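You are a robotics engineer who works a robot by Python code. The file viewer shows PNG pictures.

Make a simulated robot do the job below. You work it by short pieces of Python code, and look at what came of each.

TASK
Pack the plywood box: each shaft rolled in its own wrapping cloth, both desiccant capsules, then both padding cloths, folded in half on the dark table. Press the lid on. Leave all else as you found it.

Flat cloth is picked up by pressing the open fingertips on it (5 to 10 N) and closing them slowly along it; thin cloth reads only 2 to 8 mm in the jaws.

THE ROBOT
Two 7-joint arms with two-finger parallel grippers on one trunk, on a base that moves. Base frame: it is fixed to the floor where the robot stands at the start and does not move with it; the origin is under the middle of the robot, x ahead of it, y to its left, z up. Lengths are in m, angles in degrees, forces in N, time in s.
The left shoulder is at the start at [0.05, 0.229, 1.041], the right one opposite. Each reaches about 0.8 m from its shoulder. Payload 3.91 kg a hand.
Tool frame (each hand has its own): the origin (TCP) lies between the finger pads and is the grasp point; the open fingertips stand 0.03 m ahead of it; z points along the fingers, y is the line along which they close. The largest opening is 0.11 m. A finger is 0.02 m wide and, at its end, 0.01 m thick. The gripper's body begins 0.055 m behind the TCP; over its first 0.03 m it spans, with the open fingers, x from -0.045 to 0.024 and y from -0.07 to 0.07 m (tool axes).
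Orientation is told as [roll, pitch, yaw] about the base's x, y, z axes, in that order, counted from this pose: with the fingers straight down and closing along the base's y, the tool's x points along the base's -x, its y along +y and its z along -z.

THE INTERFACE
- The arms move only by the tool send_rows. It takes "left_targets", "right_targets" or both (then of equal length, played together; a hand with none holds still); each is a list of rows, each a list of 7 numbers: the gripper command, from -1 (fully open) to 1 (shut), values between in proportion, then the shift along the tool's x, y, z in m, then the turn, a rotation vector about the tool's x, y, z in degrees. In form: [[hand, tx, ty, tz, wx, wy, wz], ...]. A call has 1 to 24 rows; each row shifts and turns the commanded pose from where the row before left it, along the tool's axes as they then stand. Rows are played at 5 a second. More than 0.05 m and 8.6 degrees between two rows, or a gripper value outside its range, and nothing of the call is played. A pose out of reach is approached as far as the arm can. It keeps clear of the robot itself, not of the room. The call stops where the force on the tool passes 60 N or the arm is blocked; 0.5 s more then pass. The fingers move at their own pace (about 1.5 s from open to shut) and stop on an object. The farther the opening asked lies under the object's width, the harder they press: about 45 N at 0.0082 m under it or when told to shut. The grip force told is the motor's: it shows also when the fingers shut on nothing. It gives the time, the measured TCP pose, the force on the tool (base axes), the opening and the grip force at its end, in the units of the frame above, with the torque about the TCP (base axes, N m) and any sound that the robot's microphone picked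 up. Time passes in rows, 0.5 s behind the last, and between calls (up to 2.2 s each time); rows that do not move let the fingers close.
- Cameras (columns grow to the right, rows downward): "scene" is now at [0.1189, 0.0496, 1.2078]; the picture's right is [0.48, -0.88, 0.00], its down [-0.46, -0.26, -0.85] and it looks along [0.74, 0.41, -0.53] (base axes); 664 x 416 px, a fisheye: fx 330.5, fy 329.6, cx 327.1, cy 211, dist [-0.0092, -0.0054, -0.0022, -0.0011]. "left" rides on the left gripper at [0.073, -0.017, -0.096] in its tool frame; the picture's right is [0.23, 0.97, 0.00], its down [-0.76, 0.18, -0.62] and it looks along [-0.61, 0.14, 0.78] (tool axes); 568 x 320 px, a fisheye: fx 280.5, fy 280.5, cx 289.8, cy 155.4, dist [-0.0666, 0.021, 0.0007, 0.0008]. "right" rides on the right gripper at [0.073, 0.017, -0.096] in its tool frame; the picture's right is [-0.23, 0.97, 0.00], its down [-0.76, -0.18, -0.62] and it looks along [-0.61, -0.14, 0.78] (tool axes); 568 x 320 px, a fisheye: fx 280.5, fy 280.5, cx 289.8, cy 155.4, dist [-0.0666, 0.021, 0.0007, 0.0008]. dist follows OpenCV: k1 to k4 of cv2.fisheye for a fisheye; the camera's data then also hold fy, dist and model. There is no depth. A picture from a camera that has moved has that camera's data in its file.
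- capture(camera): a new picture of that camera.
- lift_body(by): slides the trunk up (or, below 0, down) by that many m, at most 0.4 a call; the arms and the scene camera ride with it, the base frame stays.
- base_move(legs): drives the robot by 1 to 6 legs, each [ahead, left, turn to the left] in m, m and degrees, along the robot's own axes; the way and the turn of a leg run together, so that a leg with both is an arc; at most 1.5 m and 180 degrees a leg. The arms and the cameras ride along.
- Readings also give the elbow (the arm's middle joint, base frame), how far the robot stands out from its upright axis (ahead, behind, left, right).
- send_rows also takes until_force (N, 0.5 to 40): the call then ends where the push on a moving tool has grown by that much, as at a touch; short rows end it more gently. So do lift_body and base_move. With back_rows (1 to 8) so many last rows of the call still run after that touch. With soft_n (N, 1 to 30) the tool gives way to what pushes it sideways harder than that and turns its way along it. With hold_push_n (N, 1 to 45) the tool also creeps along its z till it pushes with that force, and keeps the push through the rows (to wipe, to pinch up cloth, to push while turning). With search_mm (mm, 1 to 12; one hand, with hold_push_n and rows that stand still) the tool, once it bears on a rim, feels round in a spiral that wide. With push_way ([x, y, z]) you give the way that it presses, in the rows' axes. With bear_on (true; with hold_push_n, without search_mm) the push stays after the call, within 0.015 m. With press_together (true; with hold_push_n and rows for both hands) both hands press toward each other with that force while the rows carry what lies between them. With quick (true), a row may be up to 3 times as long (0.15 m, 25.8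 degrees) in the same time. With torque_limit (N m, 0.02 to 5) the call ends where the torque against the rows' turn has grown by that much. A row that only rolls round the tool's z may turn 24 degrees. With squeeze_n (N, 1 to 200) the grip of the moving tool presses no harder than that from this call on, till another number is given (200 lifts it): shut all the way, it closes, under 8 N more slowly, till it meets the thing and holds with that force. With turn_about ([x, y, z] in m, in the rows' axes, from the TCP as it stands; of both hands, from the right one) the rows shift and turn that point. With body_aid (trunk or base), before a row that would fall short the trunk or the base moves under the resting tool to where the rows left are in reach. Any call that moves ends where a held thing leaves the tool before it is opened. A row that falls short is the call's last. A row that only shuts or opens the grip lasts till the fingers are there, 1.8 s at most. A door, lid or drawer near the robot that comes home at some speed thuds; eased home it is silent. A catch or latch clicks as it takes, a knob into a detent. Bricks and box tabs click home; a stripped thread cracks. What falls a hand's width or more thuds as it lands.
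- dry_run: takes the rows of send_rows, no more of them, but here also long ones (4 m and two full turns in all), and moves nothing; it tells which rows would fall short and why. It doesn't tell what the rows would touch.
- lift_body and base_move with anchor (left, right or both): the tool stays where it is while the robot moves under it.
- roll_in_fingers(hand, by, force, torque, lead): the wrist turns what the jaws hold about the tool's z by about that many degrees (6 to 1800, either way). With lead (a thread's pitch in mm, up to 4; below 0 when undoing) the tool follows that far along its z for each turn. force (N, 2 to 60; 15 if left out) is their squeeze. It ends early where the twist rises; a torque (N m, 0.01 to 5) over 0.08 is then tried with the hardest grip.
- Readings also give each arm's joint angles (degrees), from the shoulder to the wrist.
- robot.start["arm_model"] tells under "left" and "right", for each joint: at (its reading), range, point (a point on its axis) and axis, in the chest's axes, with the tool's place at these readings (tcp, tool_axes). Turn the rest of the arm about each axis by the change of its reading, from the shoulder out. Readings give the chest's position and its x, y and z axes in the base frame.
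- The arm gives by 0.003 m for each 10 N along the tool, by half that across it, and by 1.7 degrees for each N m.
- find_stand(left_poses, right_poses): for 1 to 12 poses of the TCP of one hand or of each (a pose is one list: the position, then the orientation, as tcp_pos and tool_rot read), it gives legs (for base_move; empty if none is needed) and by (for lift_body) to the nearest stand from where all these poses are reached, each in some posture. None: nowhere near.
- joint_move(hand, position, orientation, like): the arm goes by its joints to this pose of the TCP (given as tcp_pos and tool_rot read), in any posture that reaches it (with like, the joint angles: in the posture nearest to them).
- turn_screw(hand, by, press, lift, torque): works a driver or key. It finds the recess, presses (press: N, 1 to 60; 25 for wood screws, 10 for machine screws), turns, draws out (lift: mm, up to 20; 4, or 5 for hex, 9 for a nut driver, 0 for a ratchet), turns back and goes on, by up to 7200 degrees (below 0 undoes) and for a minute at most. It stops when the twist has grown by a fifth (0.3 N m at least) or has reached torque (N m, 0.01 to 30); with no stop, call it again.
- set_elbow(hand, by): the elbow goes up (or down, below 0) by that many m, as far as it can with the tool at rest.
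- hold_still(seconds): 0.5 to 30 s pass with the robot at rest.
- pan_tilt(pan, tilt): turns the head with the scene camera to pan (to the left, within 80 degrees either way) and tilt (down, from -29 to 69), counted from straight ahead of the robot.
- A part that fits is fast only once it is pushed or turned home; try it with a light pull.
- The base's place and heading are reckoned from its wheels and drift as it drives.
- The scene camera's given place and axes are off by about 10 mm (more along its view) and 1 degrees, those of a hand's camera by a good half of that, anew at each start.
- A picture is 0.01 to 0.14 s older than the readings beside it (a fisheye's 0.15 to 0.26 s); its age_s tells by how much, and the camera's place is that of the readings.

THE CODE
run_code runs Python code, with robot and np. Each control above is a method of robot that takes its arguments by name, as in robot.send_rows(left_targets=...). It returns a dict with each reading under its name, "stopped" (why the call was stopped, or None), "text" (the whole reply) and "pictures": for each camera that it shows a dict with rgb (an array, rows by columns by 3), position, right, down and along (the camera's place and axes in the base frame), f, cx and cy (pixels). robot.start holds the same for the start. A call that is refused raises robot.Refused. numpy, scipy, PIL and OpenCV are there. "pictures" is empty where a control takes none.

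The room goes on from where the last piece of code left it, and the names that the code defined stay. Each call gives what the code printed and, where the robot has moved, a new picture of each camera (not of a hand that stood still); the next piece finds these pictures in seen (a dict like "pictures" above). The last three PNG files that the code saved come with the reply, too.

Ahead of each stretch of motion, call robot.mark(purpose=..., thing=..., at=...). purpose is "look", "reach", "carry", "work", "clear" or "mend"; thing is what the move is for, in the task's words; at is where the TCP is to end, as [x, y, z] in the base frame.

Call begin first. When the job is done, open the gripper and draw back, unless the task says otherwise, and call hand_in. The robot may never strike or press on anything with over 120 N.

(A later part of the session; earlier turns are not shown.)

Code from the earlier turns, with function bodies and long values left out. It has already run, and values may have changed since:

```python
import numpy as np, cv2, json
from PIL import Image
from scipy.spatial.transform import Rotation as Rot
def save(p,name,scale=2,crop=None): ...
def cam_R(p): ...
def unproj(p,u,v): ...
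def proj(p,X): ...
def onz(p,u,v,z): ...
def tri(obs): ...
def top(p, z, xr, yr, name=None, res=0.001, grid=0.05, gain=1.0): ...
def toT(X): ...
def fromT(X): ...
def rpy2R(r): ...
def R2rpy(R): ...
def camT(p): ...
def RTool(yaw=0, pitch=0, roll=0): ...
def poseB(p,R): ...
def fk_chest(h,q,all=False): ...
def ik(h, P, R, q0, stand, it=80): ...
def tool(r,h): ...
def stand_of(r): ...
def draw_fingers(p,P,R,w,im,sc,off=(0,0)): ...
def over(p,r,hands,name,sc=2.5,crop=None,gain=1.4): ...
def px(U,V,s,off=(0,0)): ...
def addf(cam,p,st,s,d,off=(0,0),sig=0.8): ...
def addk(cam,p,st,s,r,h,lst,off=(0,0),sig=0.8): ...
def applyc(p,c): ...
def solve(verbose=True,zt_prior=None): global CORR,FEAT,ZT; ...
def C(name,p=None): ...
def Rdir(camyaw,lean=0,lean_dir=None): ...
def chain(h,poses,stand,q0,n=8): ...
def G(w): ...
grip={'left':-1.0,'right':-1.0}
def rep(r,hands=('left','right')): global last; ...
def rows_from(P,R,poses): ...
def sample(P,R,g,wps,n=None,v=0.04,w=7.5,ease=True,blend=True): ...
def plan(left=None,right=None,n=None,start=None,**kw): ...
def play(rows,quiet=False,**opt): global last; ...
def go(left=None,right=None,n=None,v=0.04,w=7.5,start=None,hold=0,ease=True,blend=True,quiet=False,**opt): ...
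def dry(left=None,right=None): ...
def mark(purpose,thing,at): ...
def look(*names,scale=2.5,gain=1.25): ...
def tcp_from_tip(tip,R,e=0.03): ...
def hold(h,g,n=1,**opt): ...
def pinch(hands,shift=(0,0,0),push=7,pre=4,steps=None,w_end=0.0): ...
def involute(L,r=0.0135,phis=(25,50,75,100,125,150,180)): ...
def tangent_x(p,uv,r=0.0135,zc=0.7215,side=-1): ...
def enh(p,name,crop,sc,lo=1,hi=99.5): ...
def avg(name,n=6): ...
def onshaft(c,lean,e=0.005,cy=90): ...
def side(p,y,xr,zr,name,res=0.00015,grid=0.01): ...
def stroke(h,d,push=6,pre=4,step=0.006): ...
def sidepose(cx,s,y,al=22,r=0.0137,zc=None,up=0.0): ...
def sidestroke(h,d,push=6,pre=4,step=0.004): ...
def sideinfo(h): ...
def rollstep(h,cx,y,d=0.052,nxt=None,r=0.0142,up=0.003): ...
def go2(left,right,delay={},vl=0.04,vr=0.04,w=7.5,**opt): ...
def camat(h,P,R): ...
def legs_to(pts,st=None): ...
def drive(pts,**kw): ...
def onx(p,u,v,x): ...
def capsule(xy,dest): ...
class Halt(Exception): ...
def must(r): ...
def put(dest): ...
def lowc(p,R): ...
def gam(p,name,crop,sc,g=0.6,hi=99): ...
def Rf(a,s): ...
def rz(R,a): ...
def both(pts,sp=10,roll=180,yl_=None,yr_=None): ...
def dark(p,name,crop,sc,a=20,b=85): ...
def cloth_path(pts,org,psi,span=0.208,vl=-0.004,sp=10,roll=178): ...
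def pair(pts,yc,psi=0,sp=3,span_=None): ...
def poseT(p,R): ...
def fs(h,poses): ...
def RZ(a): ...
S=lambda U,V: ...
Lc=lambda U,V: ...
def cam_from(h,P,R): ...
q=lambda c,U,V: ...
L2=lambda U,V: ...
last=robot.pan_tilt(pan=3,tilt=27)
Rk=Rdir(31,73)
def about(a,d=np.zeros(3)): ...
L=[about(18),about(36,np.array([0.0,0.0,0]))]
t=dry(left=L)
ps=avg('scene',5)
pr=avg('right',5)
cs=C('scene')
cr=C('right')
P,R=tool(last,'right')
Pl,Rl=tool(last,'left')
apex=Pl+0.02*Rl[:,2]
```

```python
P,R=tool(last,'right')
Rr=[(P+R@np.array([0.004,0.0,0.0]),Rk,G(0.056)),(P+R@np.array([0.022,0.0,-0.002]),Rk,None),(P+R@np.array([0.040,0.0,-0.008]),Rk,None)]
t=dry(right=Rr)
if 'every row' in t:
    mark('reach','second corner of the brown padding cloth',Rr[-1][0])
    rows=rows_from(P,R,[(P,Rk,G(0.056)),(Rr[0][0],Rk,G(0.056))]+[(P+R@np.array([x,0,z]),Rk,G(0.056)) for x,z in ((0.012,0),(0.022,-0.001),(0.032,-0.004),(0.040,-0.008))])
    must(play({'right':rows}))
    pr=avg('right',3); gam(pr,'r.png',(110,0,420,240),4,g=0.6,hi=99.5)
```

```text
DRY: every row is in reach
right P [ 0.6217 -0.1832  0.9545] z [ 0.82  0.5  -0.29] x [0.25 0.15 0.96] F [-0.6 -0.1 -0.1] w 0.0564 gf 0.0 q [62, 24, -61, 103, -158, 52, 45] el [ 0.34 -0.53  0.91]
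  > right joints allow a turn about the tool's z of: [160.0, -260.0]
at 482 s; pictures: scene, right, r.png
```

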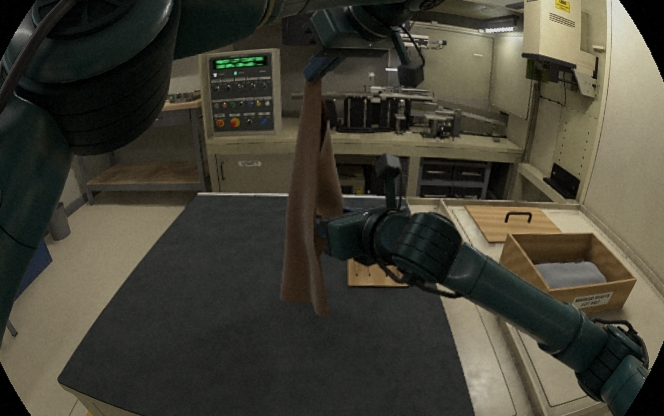

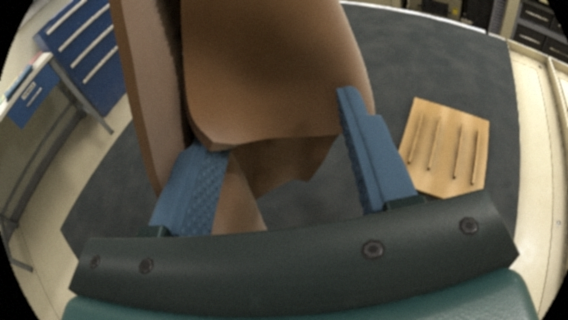

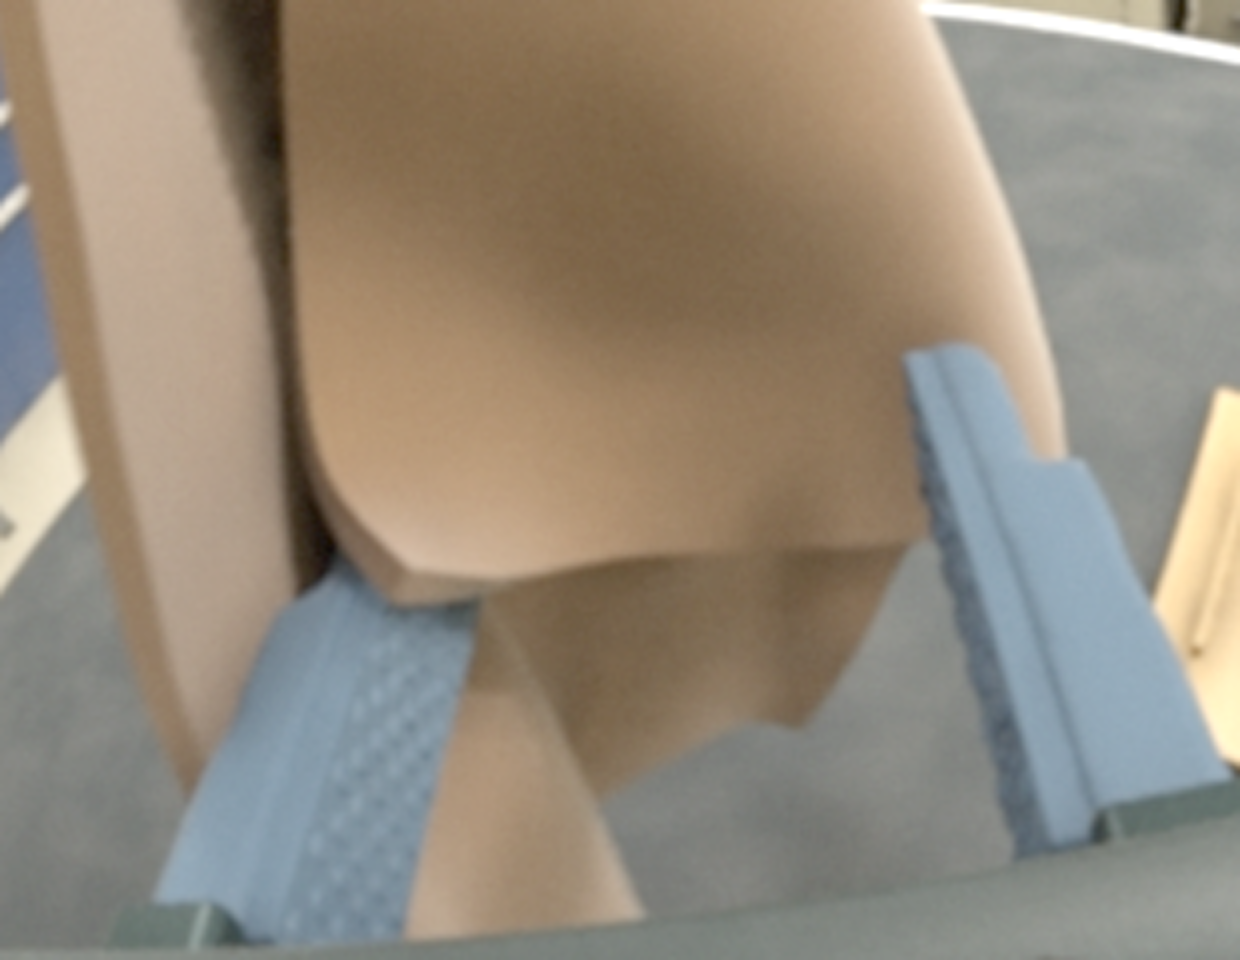

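```python
pr=avg('right',5); cr=C('right'); P,R=tool(last,'right')
im=np.clip(pr['rgb'][60:240,130:300].astype(float)/np.percentile(pr['rgb'][60:240,130:300],99.5),0,1)**0.6*255
im=cv2.resize(im.astype(np.uint8),None,fx=6,fy=6,interpolation=cv2.INTER_CUBIC)
def dr(a,b,col):
    pts=np.array([((proj(cr,P+R@(np.array(a)+(np.array(b)-a)*t))-[130,60])+.5)*6-.5 for t in np.linspace(0,1,8)]).astype(np.int32); cv2.polylines(im,[pts],False,col,1)
y=-0.028
for z in (0.03,0.02,0.01,0.0): dr(np.array([-0.01,y,z]),[0.01,y,z],(255,0,0)); dr(np.array([0.01,y,z]),[0.01,y-0.01,z],(255,255,0))
dr(np.array([0.01,y,0.03]),[0.01,y,-0.03],(255,0,0)); dr(np.array([-0.01,y,0.03]),[-0.01,y,-0.03],(255,0,0))
Image.fromarray(im).save('r.png')
for nm,U,V in (('corner',398,603),('hem',480,600),('hem',640,557),('edge',345,545),('edge',305,460)):
    d=R.T@unproj(cr,*px(U,V,4,(110,0))); o=R.T@(cr['position']-P)
    print(nm,[(o+d*(x-o[0])/d[0]).round(3) for x in (0.005,0.012,0.02)])
```

```text
corner [array([ 0.005, -0.031,  0.004]), array([ 0.012, -0.026, -0.006]), array([ 0.02 , -0.02 , -0.018])]
hem [array([ 0.005, -0.021,  0.002]), array([ 0.012, -0.016, -0.008]), array([ 0.02 , -0.012, -0.02 ])]
hem [array([ 0.005, -0.003,  0.004]), array([ 0.012, -0.001, -0.006]), array([ 0.02 ,  0.002, -0.018])]
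edge [array([ 0.005, -0.043,  0.019]), array([ 0.012, -0.036,  0.008]), array([ 0.02 , -0.028, -0.006])]
edge [array([ 0.005, -0.058,  0.047]), array([ 0.012, -0.05 ,  0.032]), array([ 0.02 , -0.04 ,  0.015])]
at 484 s; pictures: r.png
```

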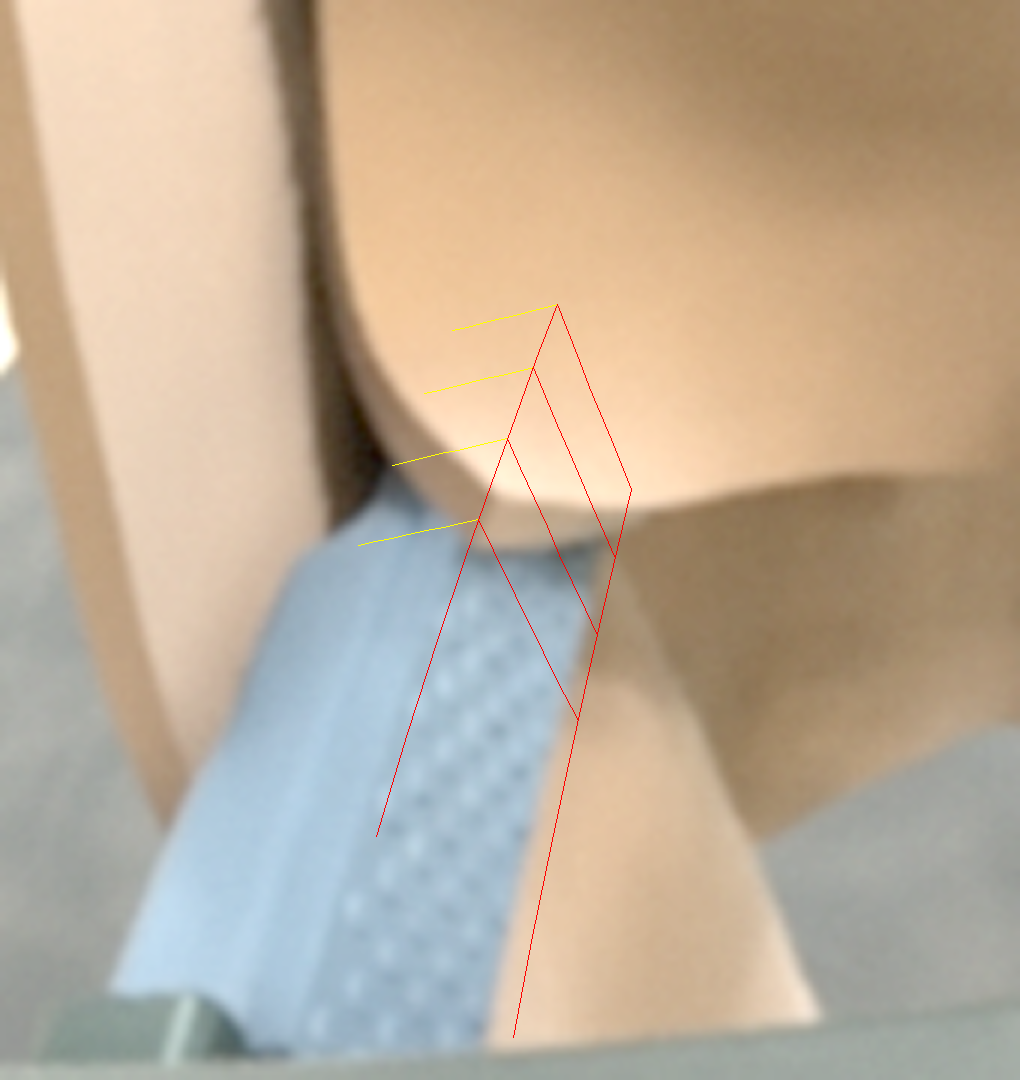

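```python
P,R=tool(last,'right'); E0=P+R@np.array([0.010,-0.028,0])
poses=[]; N=9
for k in range(1,N+1):
    s=k/N; w=0.056+(0.028-0.056)*min(1,max(0,(s-0.2)/0.8)); Rn=rz(Rk,-62*s)
    E=E0+Rk@np.array([0.003,-0.003,-0.006])*s
    poses.append((E-Rn@np.array([0.010,-w/2,0]),Rn,G(w)))
t=dry(right=[poses[3],poses[-1]])
if 'every row' in t:
    mark('reach','second corner of the brown padding cloth',poses[-1][0])
    must(play({'right':rows_from(P,R,poses)}))
    pr=avg('right',3); gam(pr,'r.png',(110,0,420,240),4,g=0.6,hi=99.5)
```

```text
DRY: every row is in reach
right P [ 0.6138 -0.1699  0.9764] z [ 0.82  0.49 -0.29] x [-0.34  0.83  0.44] F [-0.8  0.1 -0.2] w 0.0278 gf 0.1 q [82, 27, -81, 104, -158, 50, 3] el [ 0.36 -0.55  1.  ]
  > right joints allow a turn about the tool's z of: [210.0, -220.0]
at 486 s; pictures: scene, right, r.png
```

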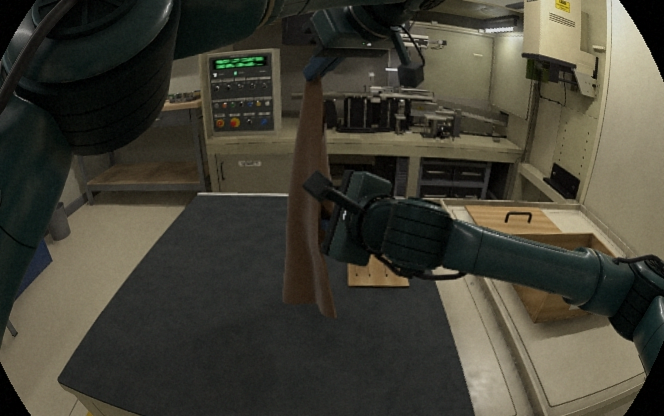

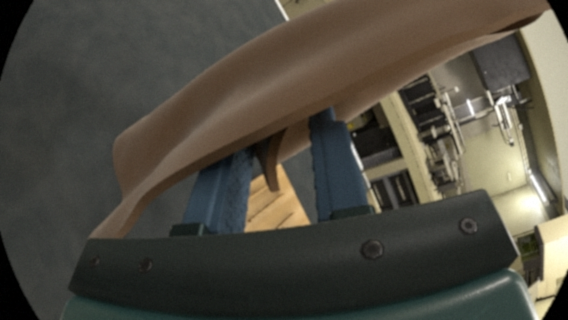

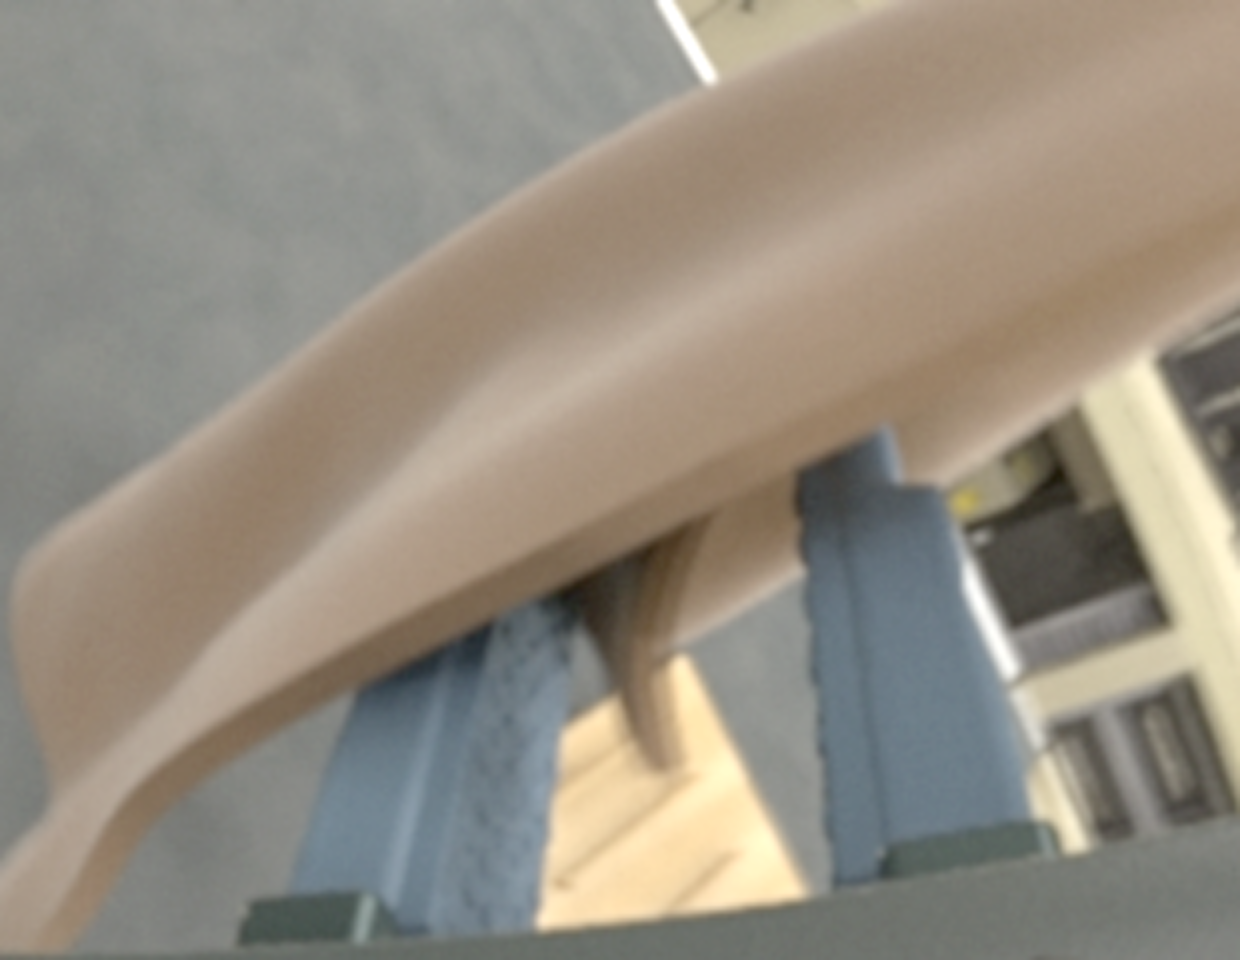

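```python
pr=avg('right',5); cr=C('right'); P,R=tool(last,'right'); Pl,Rl=tool(last,'left'); apex=Pl+0.02*Rl[:,2]
gam(pr,'r.png',(220,100,330,220),9,g=0.6,hi=99.5)
o=R.T@(cr['position']-P)
for nm,U,V in (('corner',665,765),('edge',660,640),('edge',700,520),('hem',585,615)):
    d=R.T@unproj(cr,*px(U,V,4,(110,0)))
    print(nm,[((o+d*(x-o[0])/d[0]).round(3),np.linalg.norm(P+R@(o+d*(x-o[0])/d[0])-apex).round(3)) for x in (0.008,0,-0.008,-0.016)])
print('was',(R.T@(E0-P)).round(3),np.linalg.norm(E0-apex))
```

```text
corner [(array([ 0.008,  0.001, -0.03 ]), np.float64(0.202)), (array([ 0.   , -0.001, -0.022]), np.float64(0.207)), (array([-0.008, -0.003, -0.014]), np.float64(0.212)), (array([-0.016, -0.006, -0.007]), np.float64(0.217))]
edge [(array([ 0.008,  0.001, -0.015]), np.float64(0.202)), (array([ 0.   , -0.002, -0.005]), np.float64(0.207)), (array([-0.008, -0.004,  0.005]), np.float64(0.213)), (array([-0.016, -0.007,  0.015]), np.float64(0.219))]
edge [(array([0.008, 0.004, 0.004]), np.float64(0.198)), (array([0.   , 0.002, 0.016]), np.float64(0.204)), (array([-0.008,  0.   ,  0.028]), np.float64(0.211)), (array([-0.016, -0.002,  0.04 ]), np.float64(0.219))]
hem [(array([ 0.008, -0.007, -0.009]), np.float64(0.209)), (array([ 0.   , -0.011,  0.002]), np.float64(0.215)), (array([-0.008, -0.014,  0.013]), np.float64(0.222)), (array([-0.016, -0.017,  0.023]), np.float64(0.23))]
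was [ 0.006 -0.016  0.006] 0.2173724339679521
at 488 s; pictures: r.png
```

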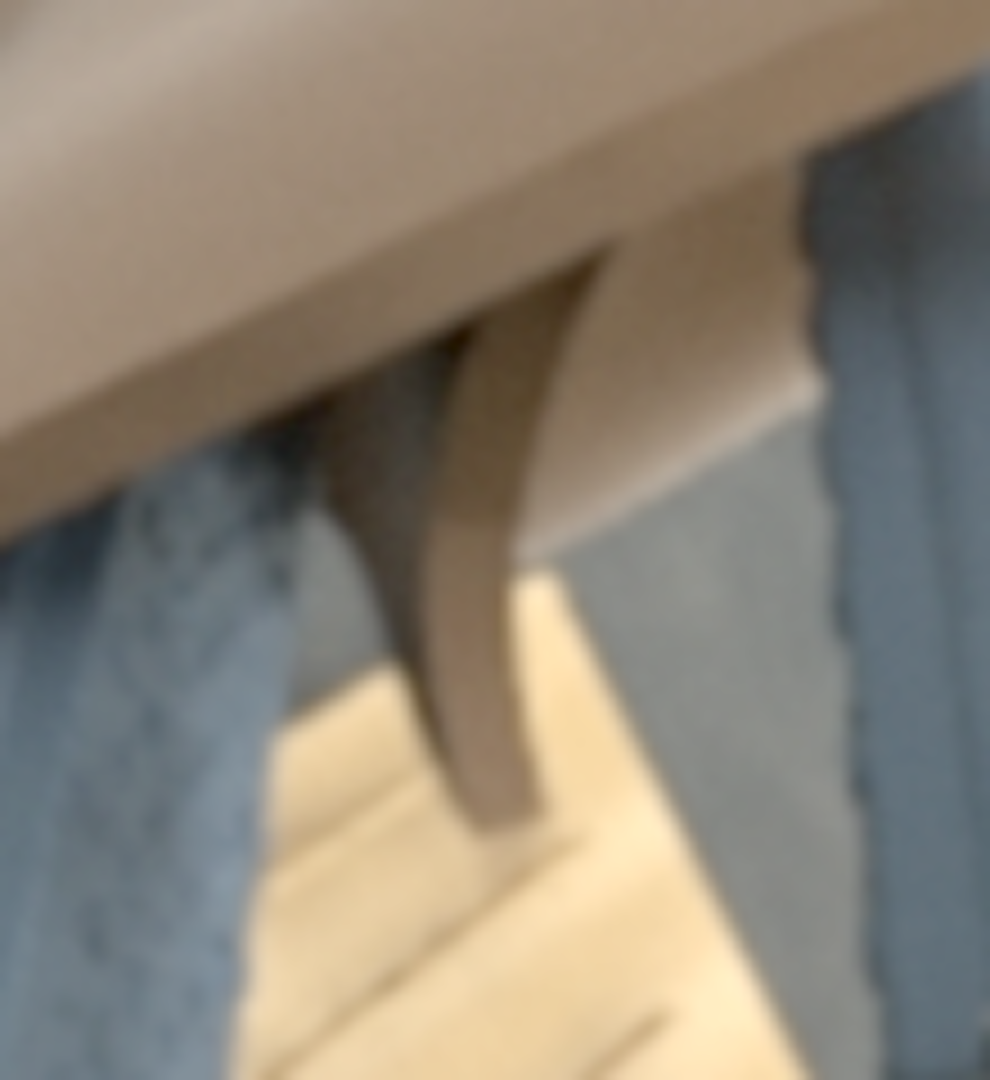

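```python
P,R=tool(last,'right')
mark('reach','second corner of the brown padding cloth',P+R@np.array([-0.003,-0.003,-0.010]))
must(play({'right':[[G(0.022),-0.0015,-0.0015,-0.005,0,0,0],[G(0.016),-0.0015,-0.0015,-0.005,0,0,0],[1.0,0,0,0,0,0,0]]}))
pr=avg('right',3); gam(pr,'r.png',(110,0,420,240),4,g=0.6,hi=99.5)
```

```text
right P [ 0.6054 -0.1757  0.9755] z [ 0.82  0.49 -0.29] x [-0.33  0.83  0.45] F [-0.5  0.4 -0.1] w 0.0029 gf 45.1 q [81, 28, -81, 107, -158, 51, 4] el [ 0.36 -0.55  1.  ]
  > right joints allow a turn about the tool's z of: [210.0, -210.0]
at 489 s; pictures: scene, right, r.png
```

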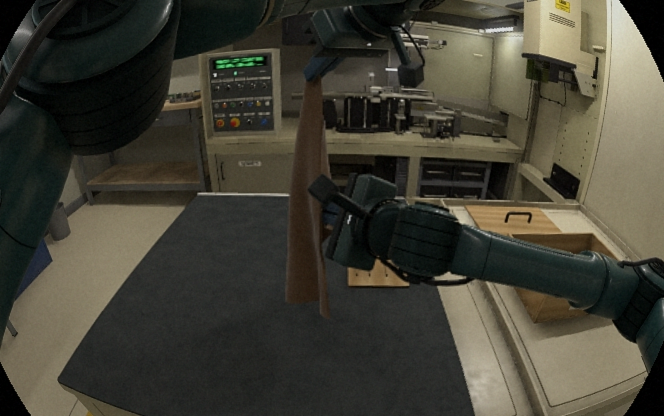

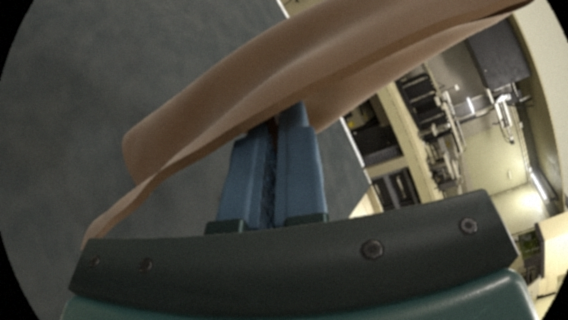

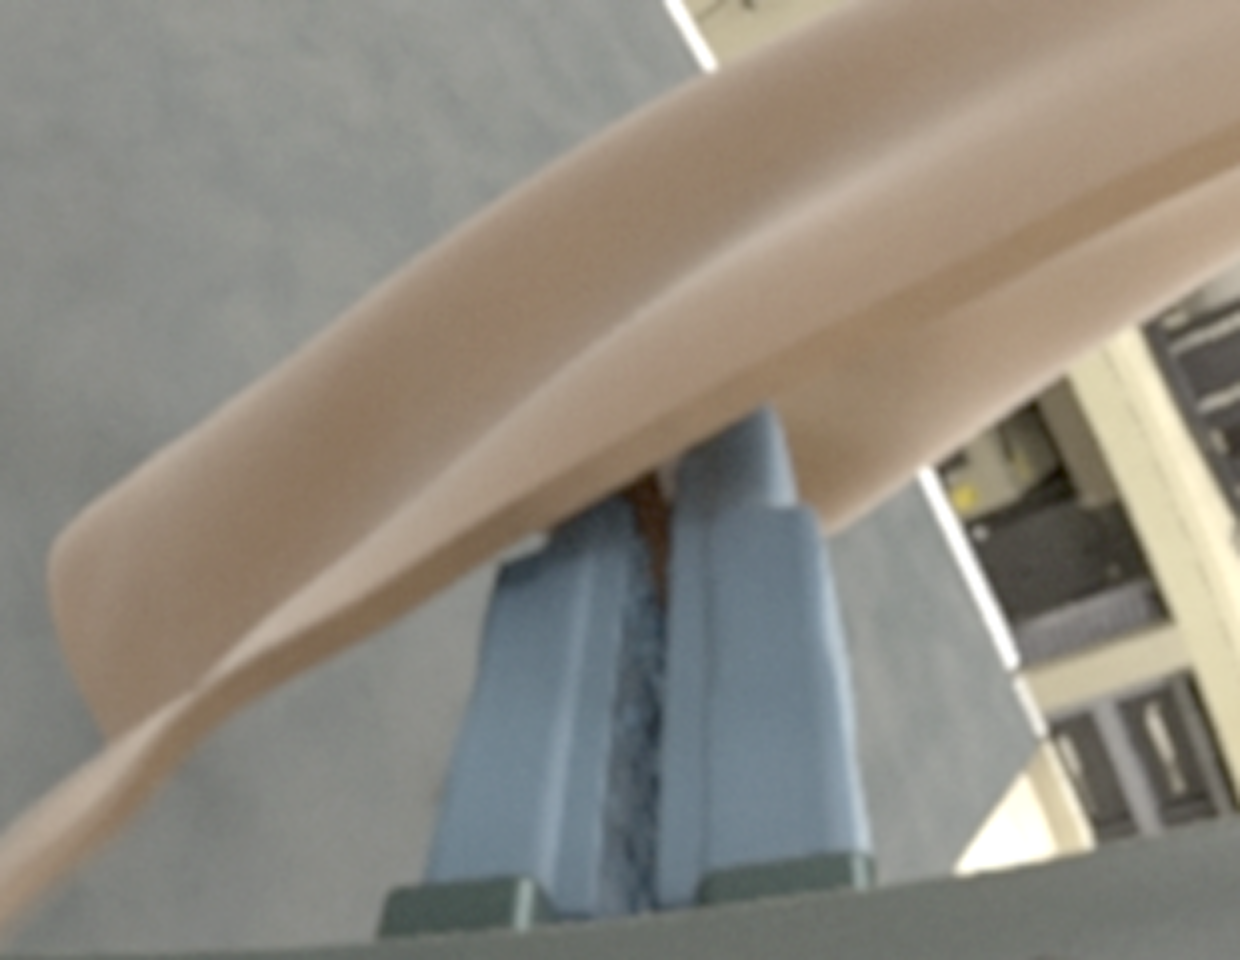

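```python
def slerp(Ra,Rb,s): return Rot.from_rotvec(Rot.from_matrix(Rb@Ra.T).as_rotvec()*s).as_matrix()@Ra
def tipw(p,R): return (np.array(p,float)-0.03*R[:,2],R,None)
P,R=tool(last,'right'); Rfin=Rf(15,60)
L=[tipw((0.635,-0.12,1.16),RZ(90)@Rf(0,-56)),tipw((0.565,-0.10,1.135),RZ(45)@Rf(6,-58)),tipw((0.49,-0.09,1.115),Rf(15,-60))]
Rr=[tipw((0.59,-0.20,0.988),slerp(R,Rfin,0.25)),tipw((0.535,-0.255,1.035),slerp(R,Rfin,0.6)),tipw((0.49,-0.283,1.115),Rfin)]
t=dry(left=L,right=Rr)
# keep both hands in step: dense samples at equal fractions
def dense(h,W,N):
    P0,R0_=tool(last,h); Ps=np.array([P0]+[w[0] for w in W]); Rs=[R0_]+[w[1] for w in W]; n=len(W)
    from scipy.interpolate import CubicSpline
    cs_=CubicSpline(np.arange(n+1),Ps,bc_type='natural'); out=[]
    vel=np.minimum(1,np.minimum(np.arange(1,N+1)/3,np.arange(N,0,-1)/3)); S=np.cumsum(vel)/vel.sum()*n
    for s in S:
        i=min(int(s),n-1); g=W[i][2] if W[i][2] is not None else grip[h]
        out.append((cs_(s),slerp(Rs[i],Rs[i+1],s-i),g))
    return out
dl=dense('left',L,22); dr_=dense('right',Rr,22)
print([round(float(np.linalg.norm(a[0]+0.03*a[1][:,2]-b[0]-0.03*b[1][:,2])),3) for a,b in zip(dl,dr_)])
rl=rows_from(*tool(last,'left'),dl); rr=rows_from(*tool(last,'right'),dr_)
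print(np.linalg.norm(np.array(rl)[:,4:],axis=1).max(),np.linalg.norm(np.array(rl)[:,1:4],axis=1).max())
if 'every row' in t:
    mark('work','brown padding cloth: open it out between both hands',(0.49,-0.187,1.12))
    must(play({'left':rl,'right':rr}))
    look('scene','left','right')
```

```text
DRY: every row is in reach
[0.206, 0.205, 0.203, 0.202, 0.2, 0.198, 0.196, 0.194, 0.193, 0.191, 0.19, 0.188, 0.188, 0.187, 0.186, 0.186, 0.185, 0.185, 0.187, 0.189, 0.191, 0.193]
6.936453150176375 0.012220655147374112
left P [ 0.486  -0.064   1.1291] z [ 0.13 -0.87 -0.48] x [ 0.22  0.5  -0.84] F [ 0.3 -0.3 -0.1] w 0.0024 gf 45.2 q [110, 58, -82, 101, 140, -61, -54] el [0.26 0.29 1.1 ]
right P [ 0.4863 -0.3088  1.1304] z [ 0.13  0.87 -0.48] x [-0.23  0.5   0.84] F [-0.7  0.4 -0.3] w 0.0029 gf 45.4 q [97, 53, -64, 100, -49, 66, -47] el [ 0.28 -0.66  1.07]
  > left joints allow a turn about the tool's z of: [130.0, -240.0]
  > right joints allow a turn about the tool's z of: [260.0, -130.0]
at 498 s; pictures: scene, right, left, scene.png, left.png, right.png
```

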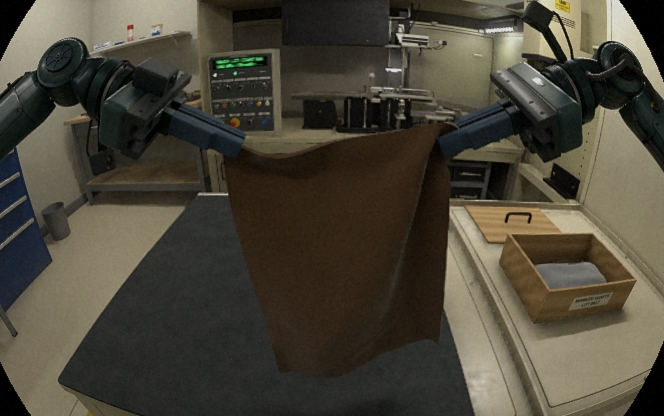

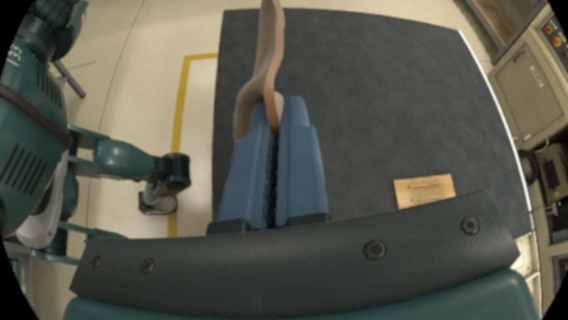

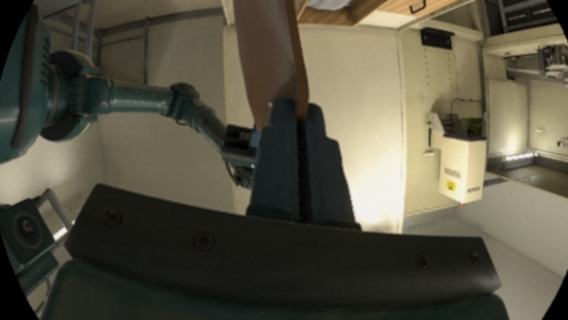

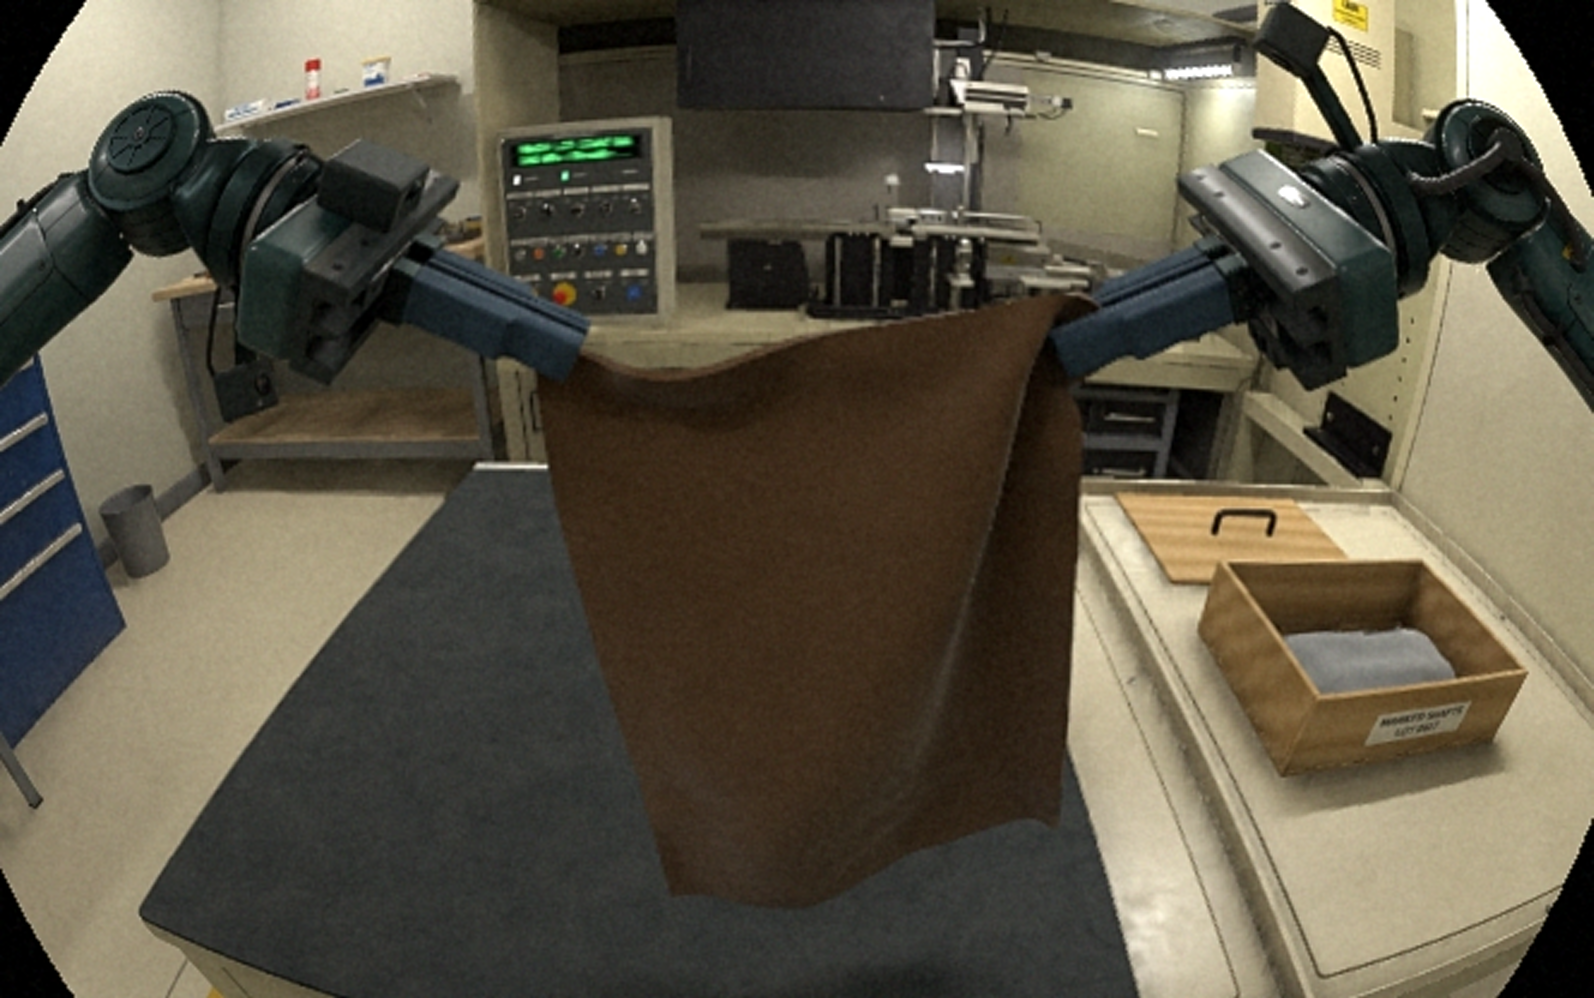

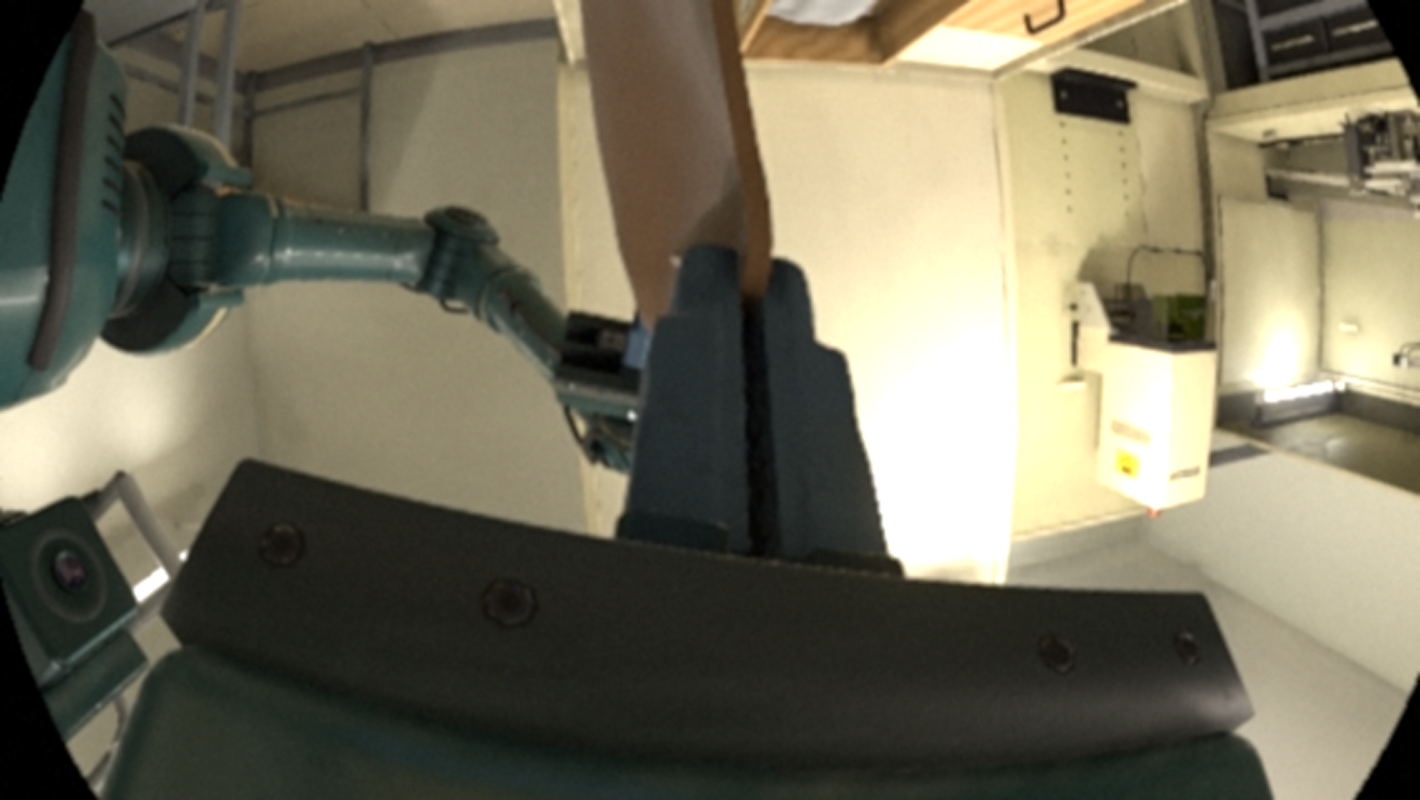

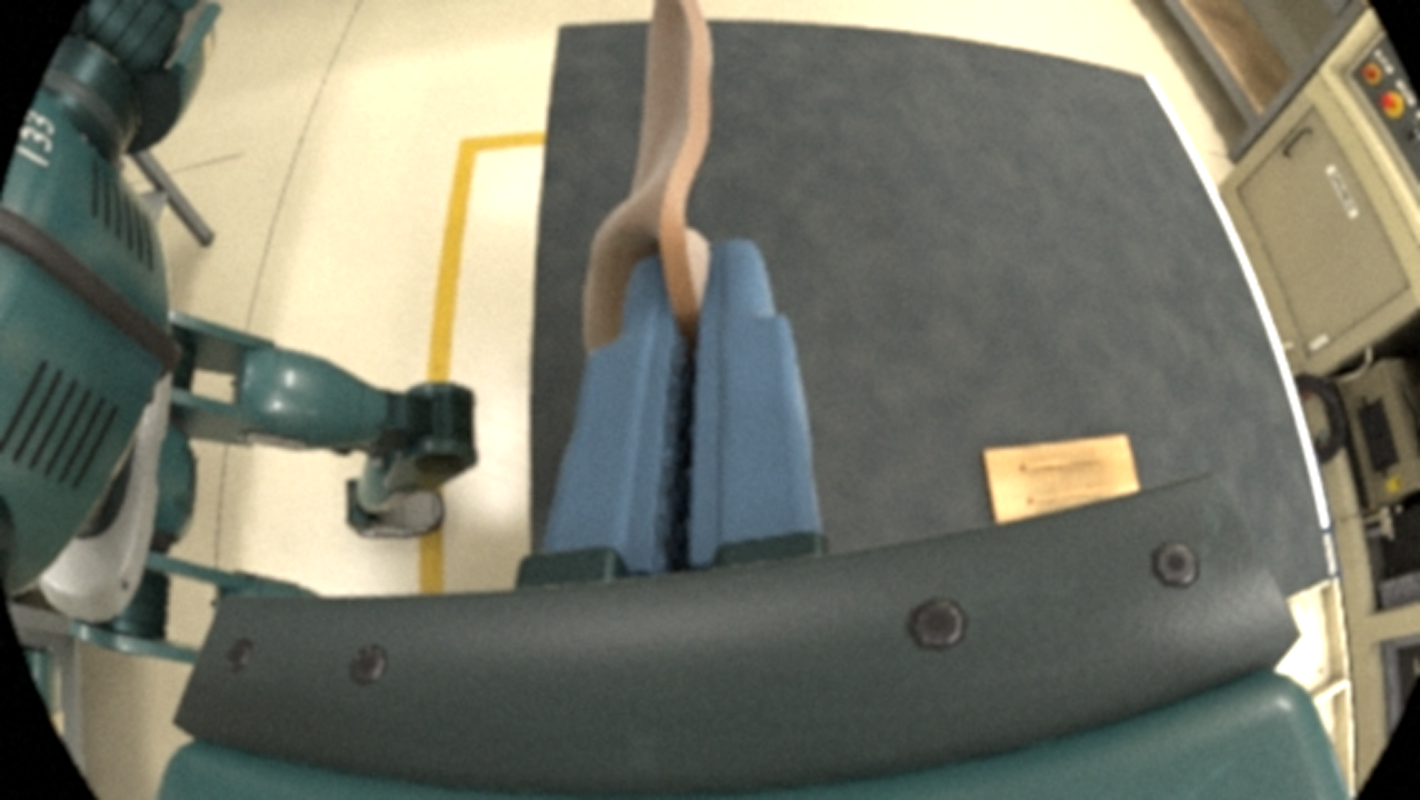

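```python
spL,spR=55,30
def tips(pts,yc,d,psi=0,sl=None,sr=None):
    Rz=RZ(psi)
    L=[tipw(np.array([x,yc,z])+Rz@[0,d/2,0],Rz@Rf(a,-(sl or spL))) for x,z,a in pts]
    Rr=[tipw(np.array([x,yc,z])-Rz@[0,d/2,0],Rz@Rf(a,sr or spR)) for x,z,a in pts]
    return L,Rr
L,Rr=tips([(0.43,1.105,25)],-0.17,0.205); L2,Rr2=tips([(0.43,1.105,25)],-0.17,0.25)
L3,Rr3=tips([(0.43,1.075,25),(0.47,1.048,22),(0.55,1.025,15),(0.66,0.88,5)],-0.17,0.222)
t=dry(left=L+L2+L3,right=Rr+Rr2+Rr3)
if 'every row' in t:
    mark('work','brown padding cloth: draw its edge taut',(0.42,-0.17,1.125))
    must(go(left=L,right=Rr,v=0.012,w=5,quiet=True))
    r=go(left=L2,right=Rr2,v=0.004,ease=False,until_force=2.5)
    last=robot.pan_tilt(pan=2,tilt=38)
    look('scene','left','right')
```

```text
DRY: every row is in reach
STOPPED: stopped in row 4 (left hand): the force on the tool changed by as much as was asked; the commanded pose now lies on the row's line, as far along as the tool got
left P [ 0.4229 -0.0351  1.1207] z [ 0.24 -0.82 -0.52] x [ 0.35  0.57 -0.74] F [-0.  -1.9  0.1] w 0.0024 gf 45.3 q [115, 72, -81, 118, 135, -59, -52] el [0.2  0.32 1.09]
right P [ 0.4184 -0.2956  1.1281] z [ 0.36  0.5  -0.78] x [-0.21  0.86  0.45] F [-0.7  2.4 -0.9] w 0.0029 gf 45.1 q [118, 50, -73, 115, -68, 79, -23] el [ 0.27 -0.65  1.14]
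  > left joints allow a turn about the tool's z of: [120.0, -250.0]
  > right joints allow a turn about the tool's z of: [200.0, -150.0]
  > stopped in row 4 (left hand): the force on the tool changed by as much as was asked; the commanded pose now lies on the row's line, as far along as the tool got
at 503 s; pictures: scene, right, left, scene.png, left.png, right.png
```

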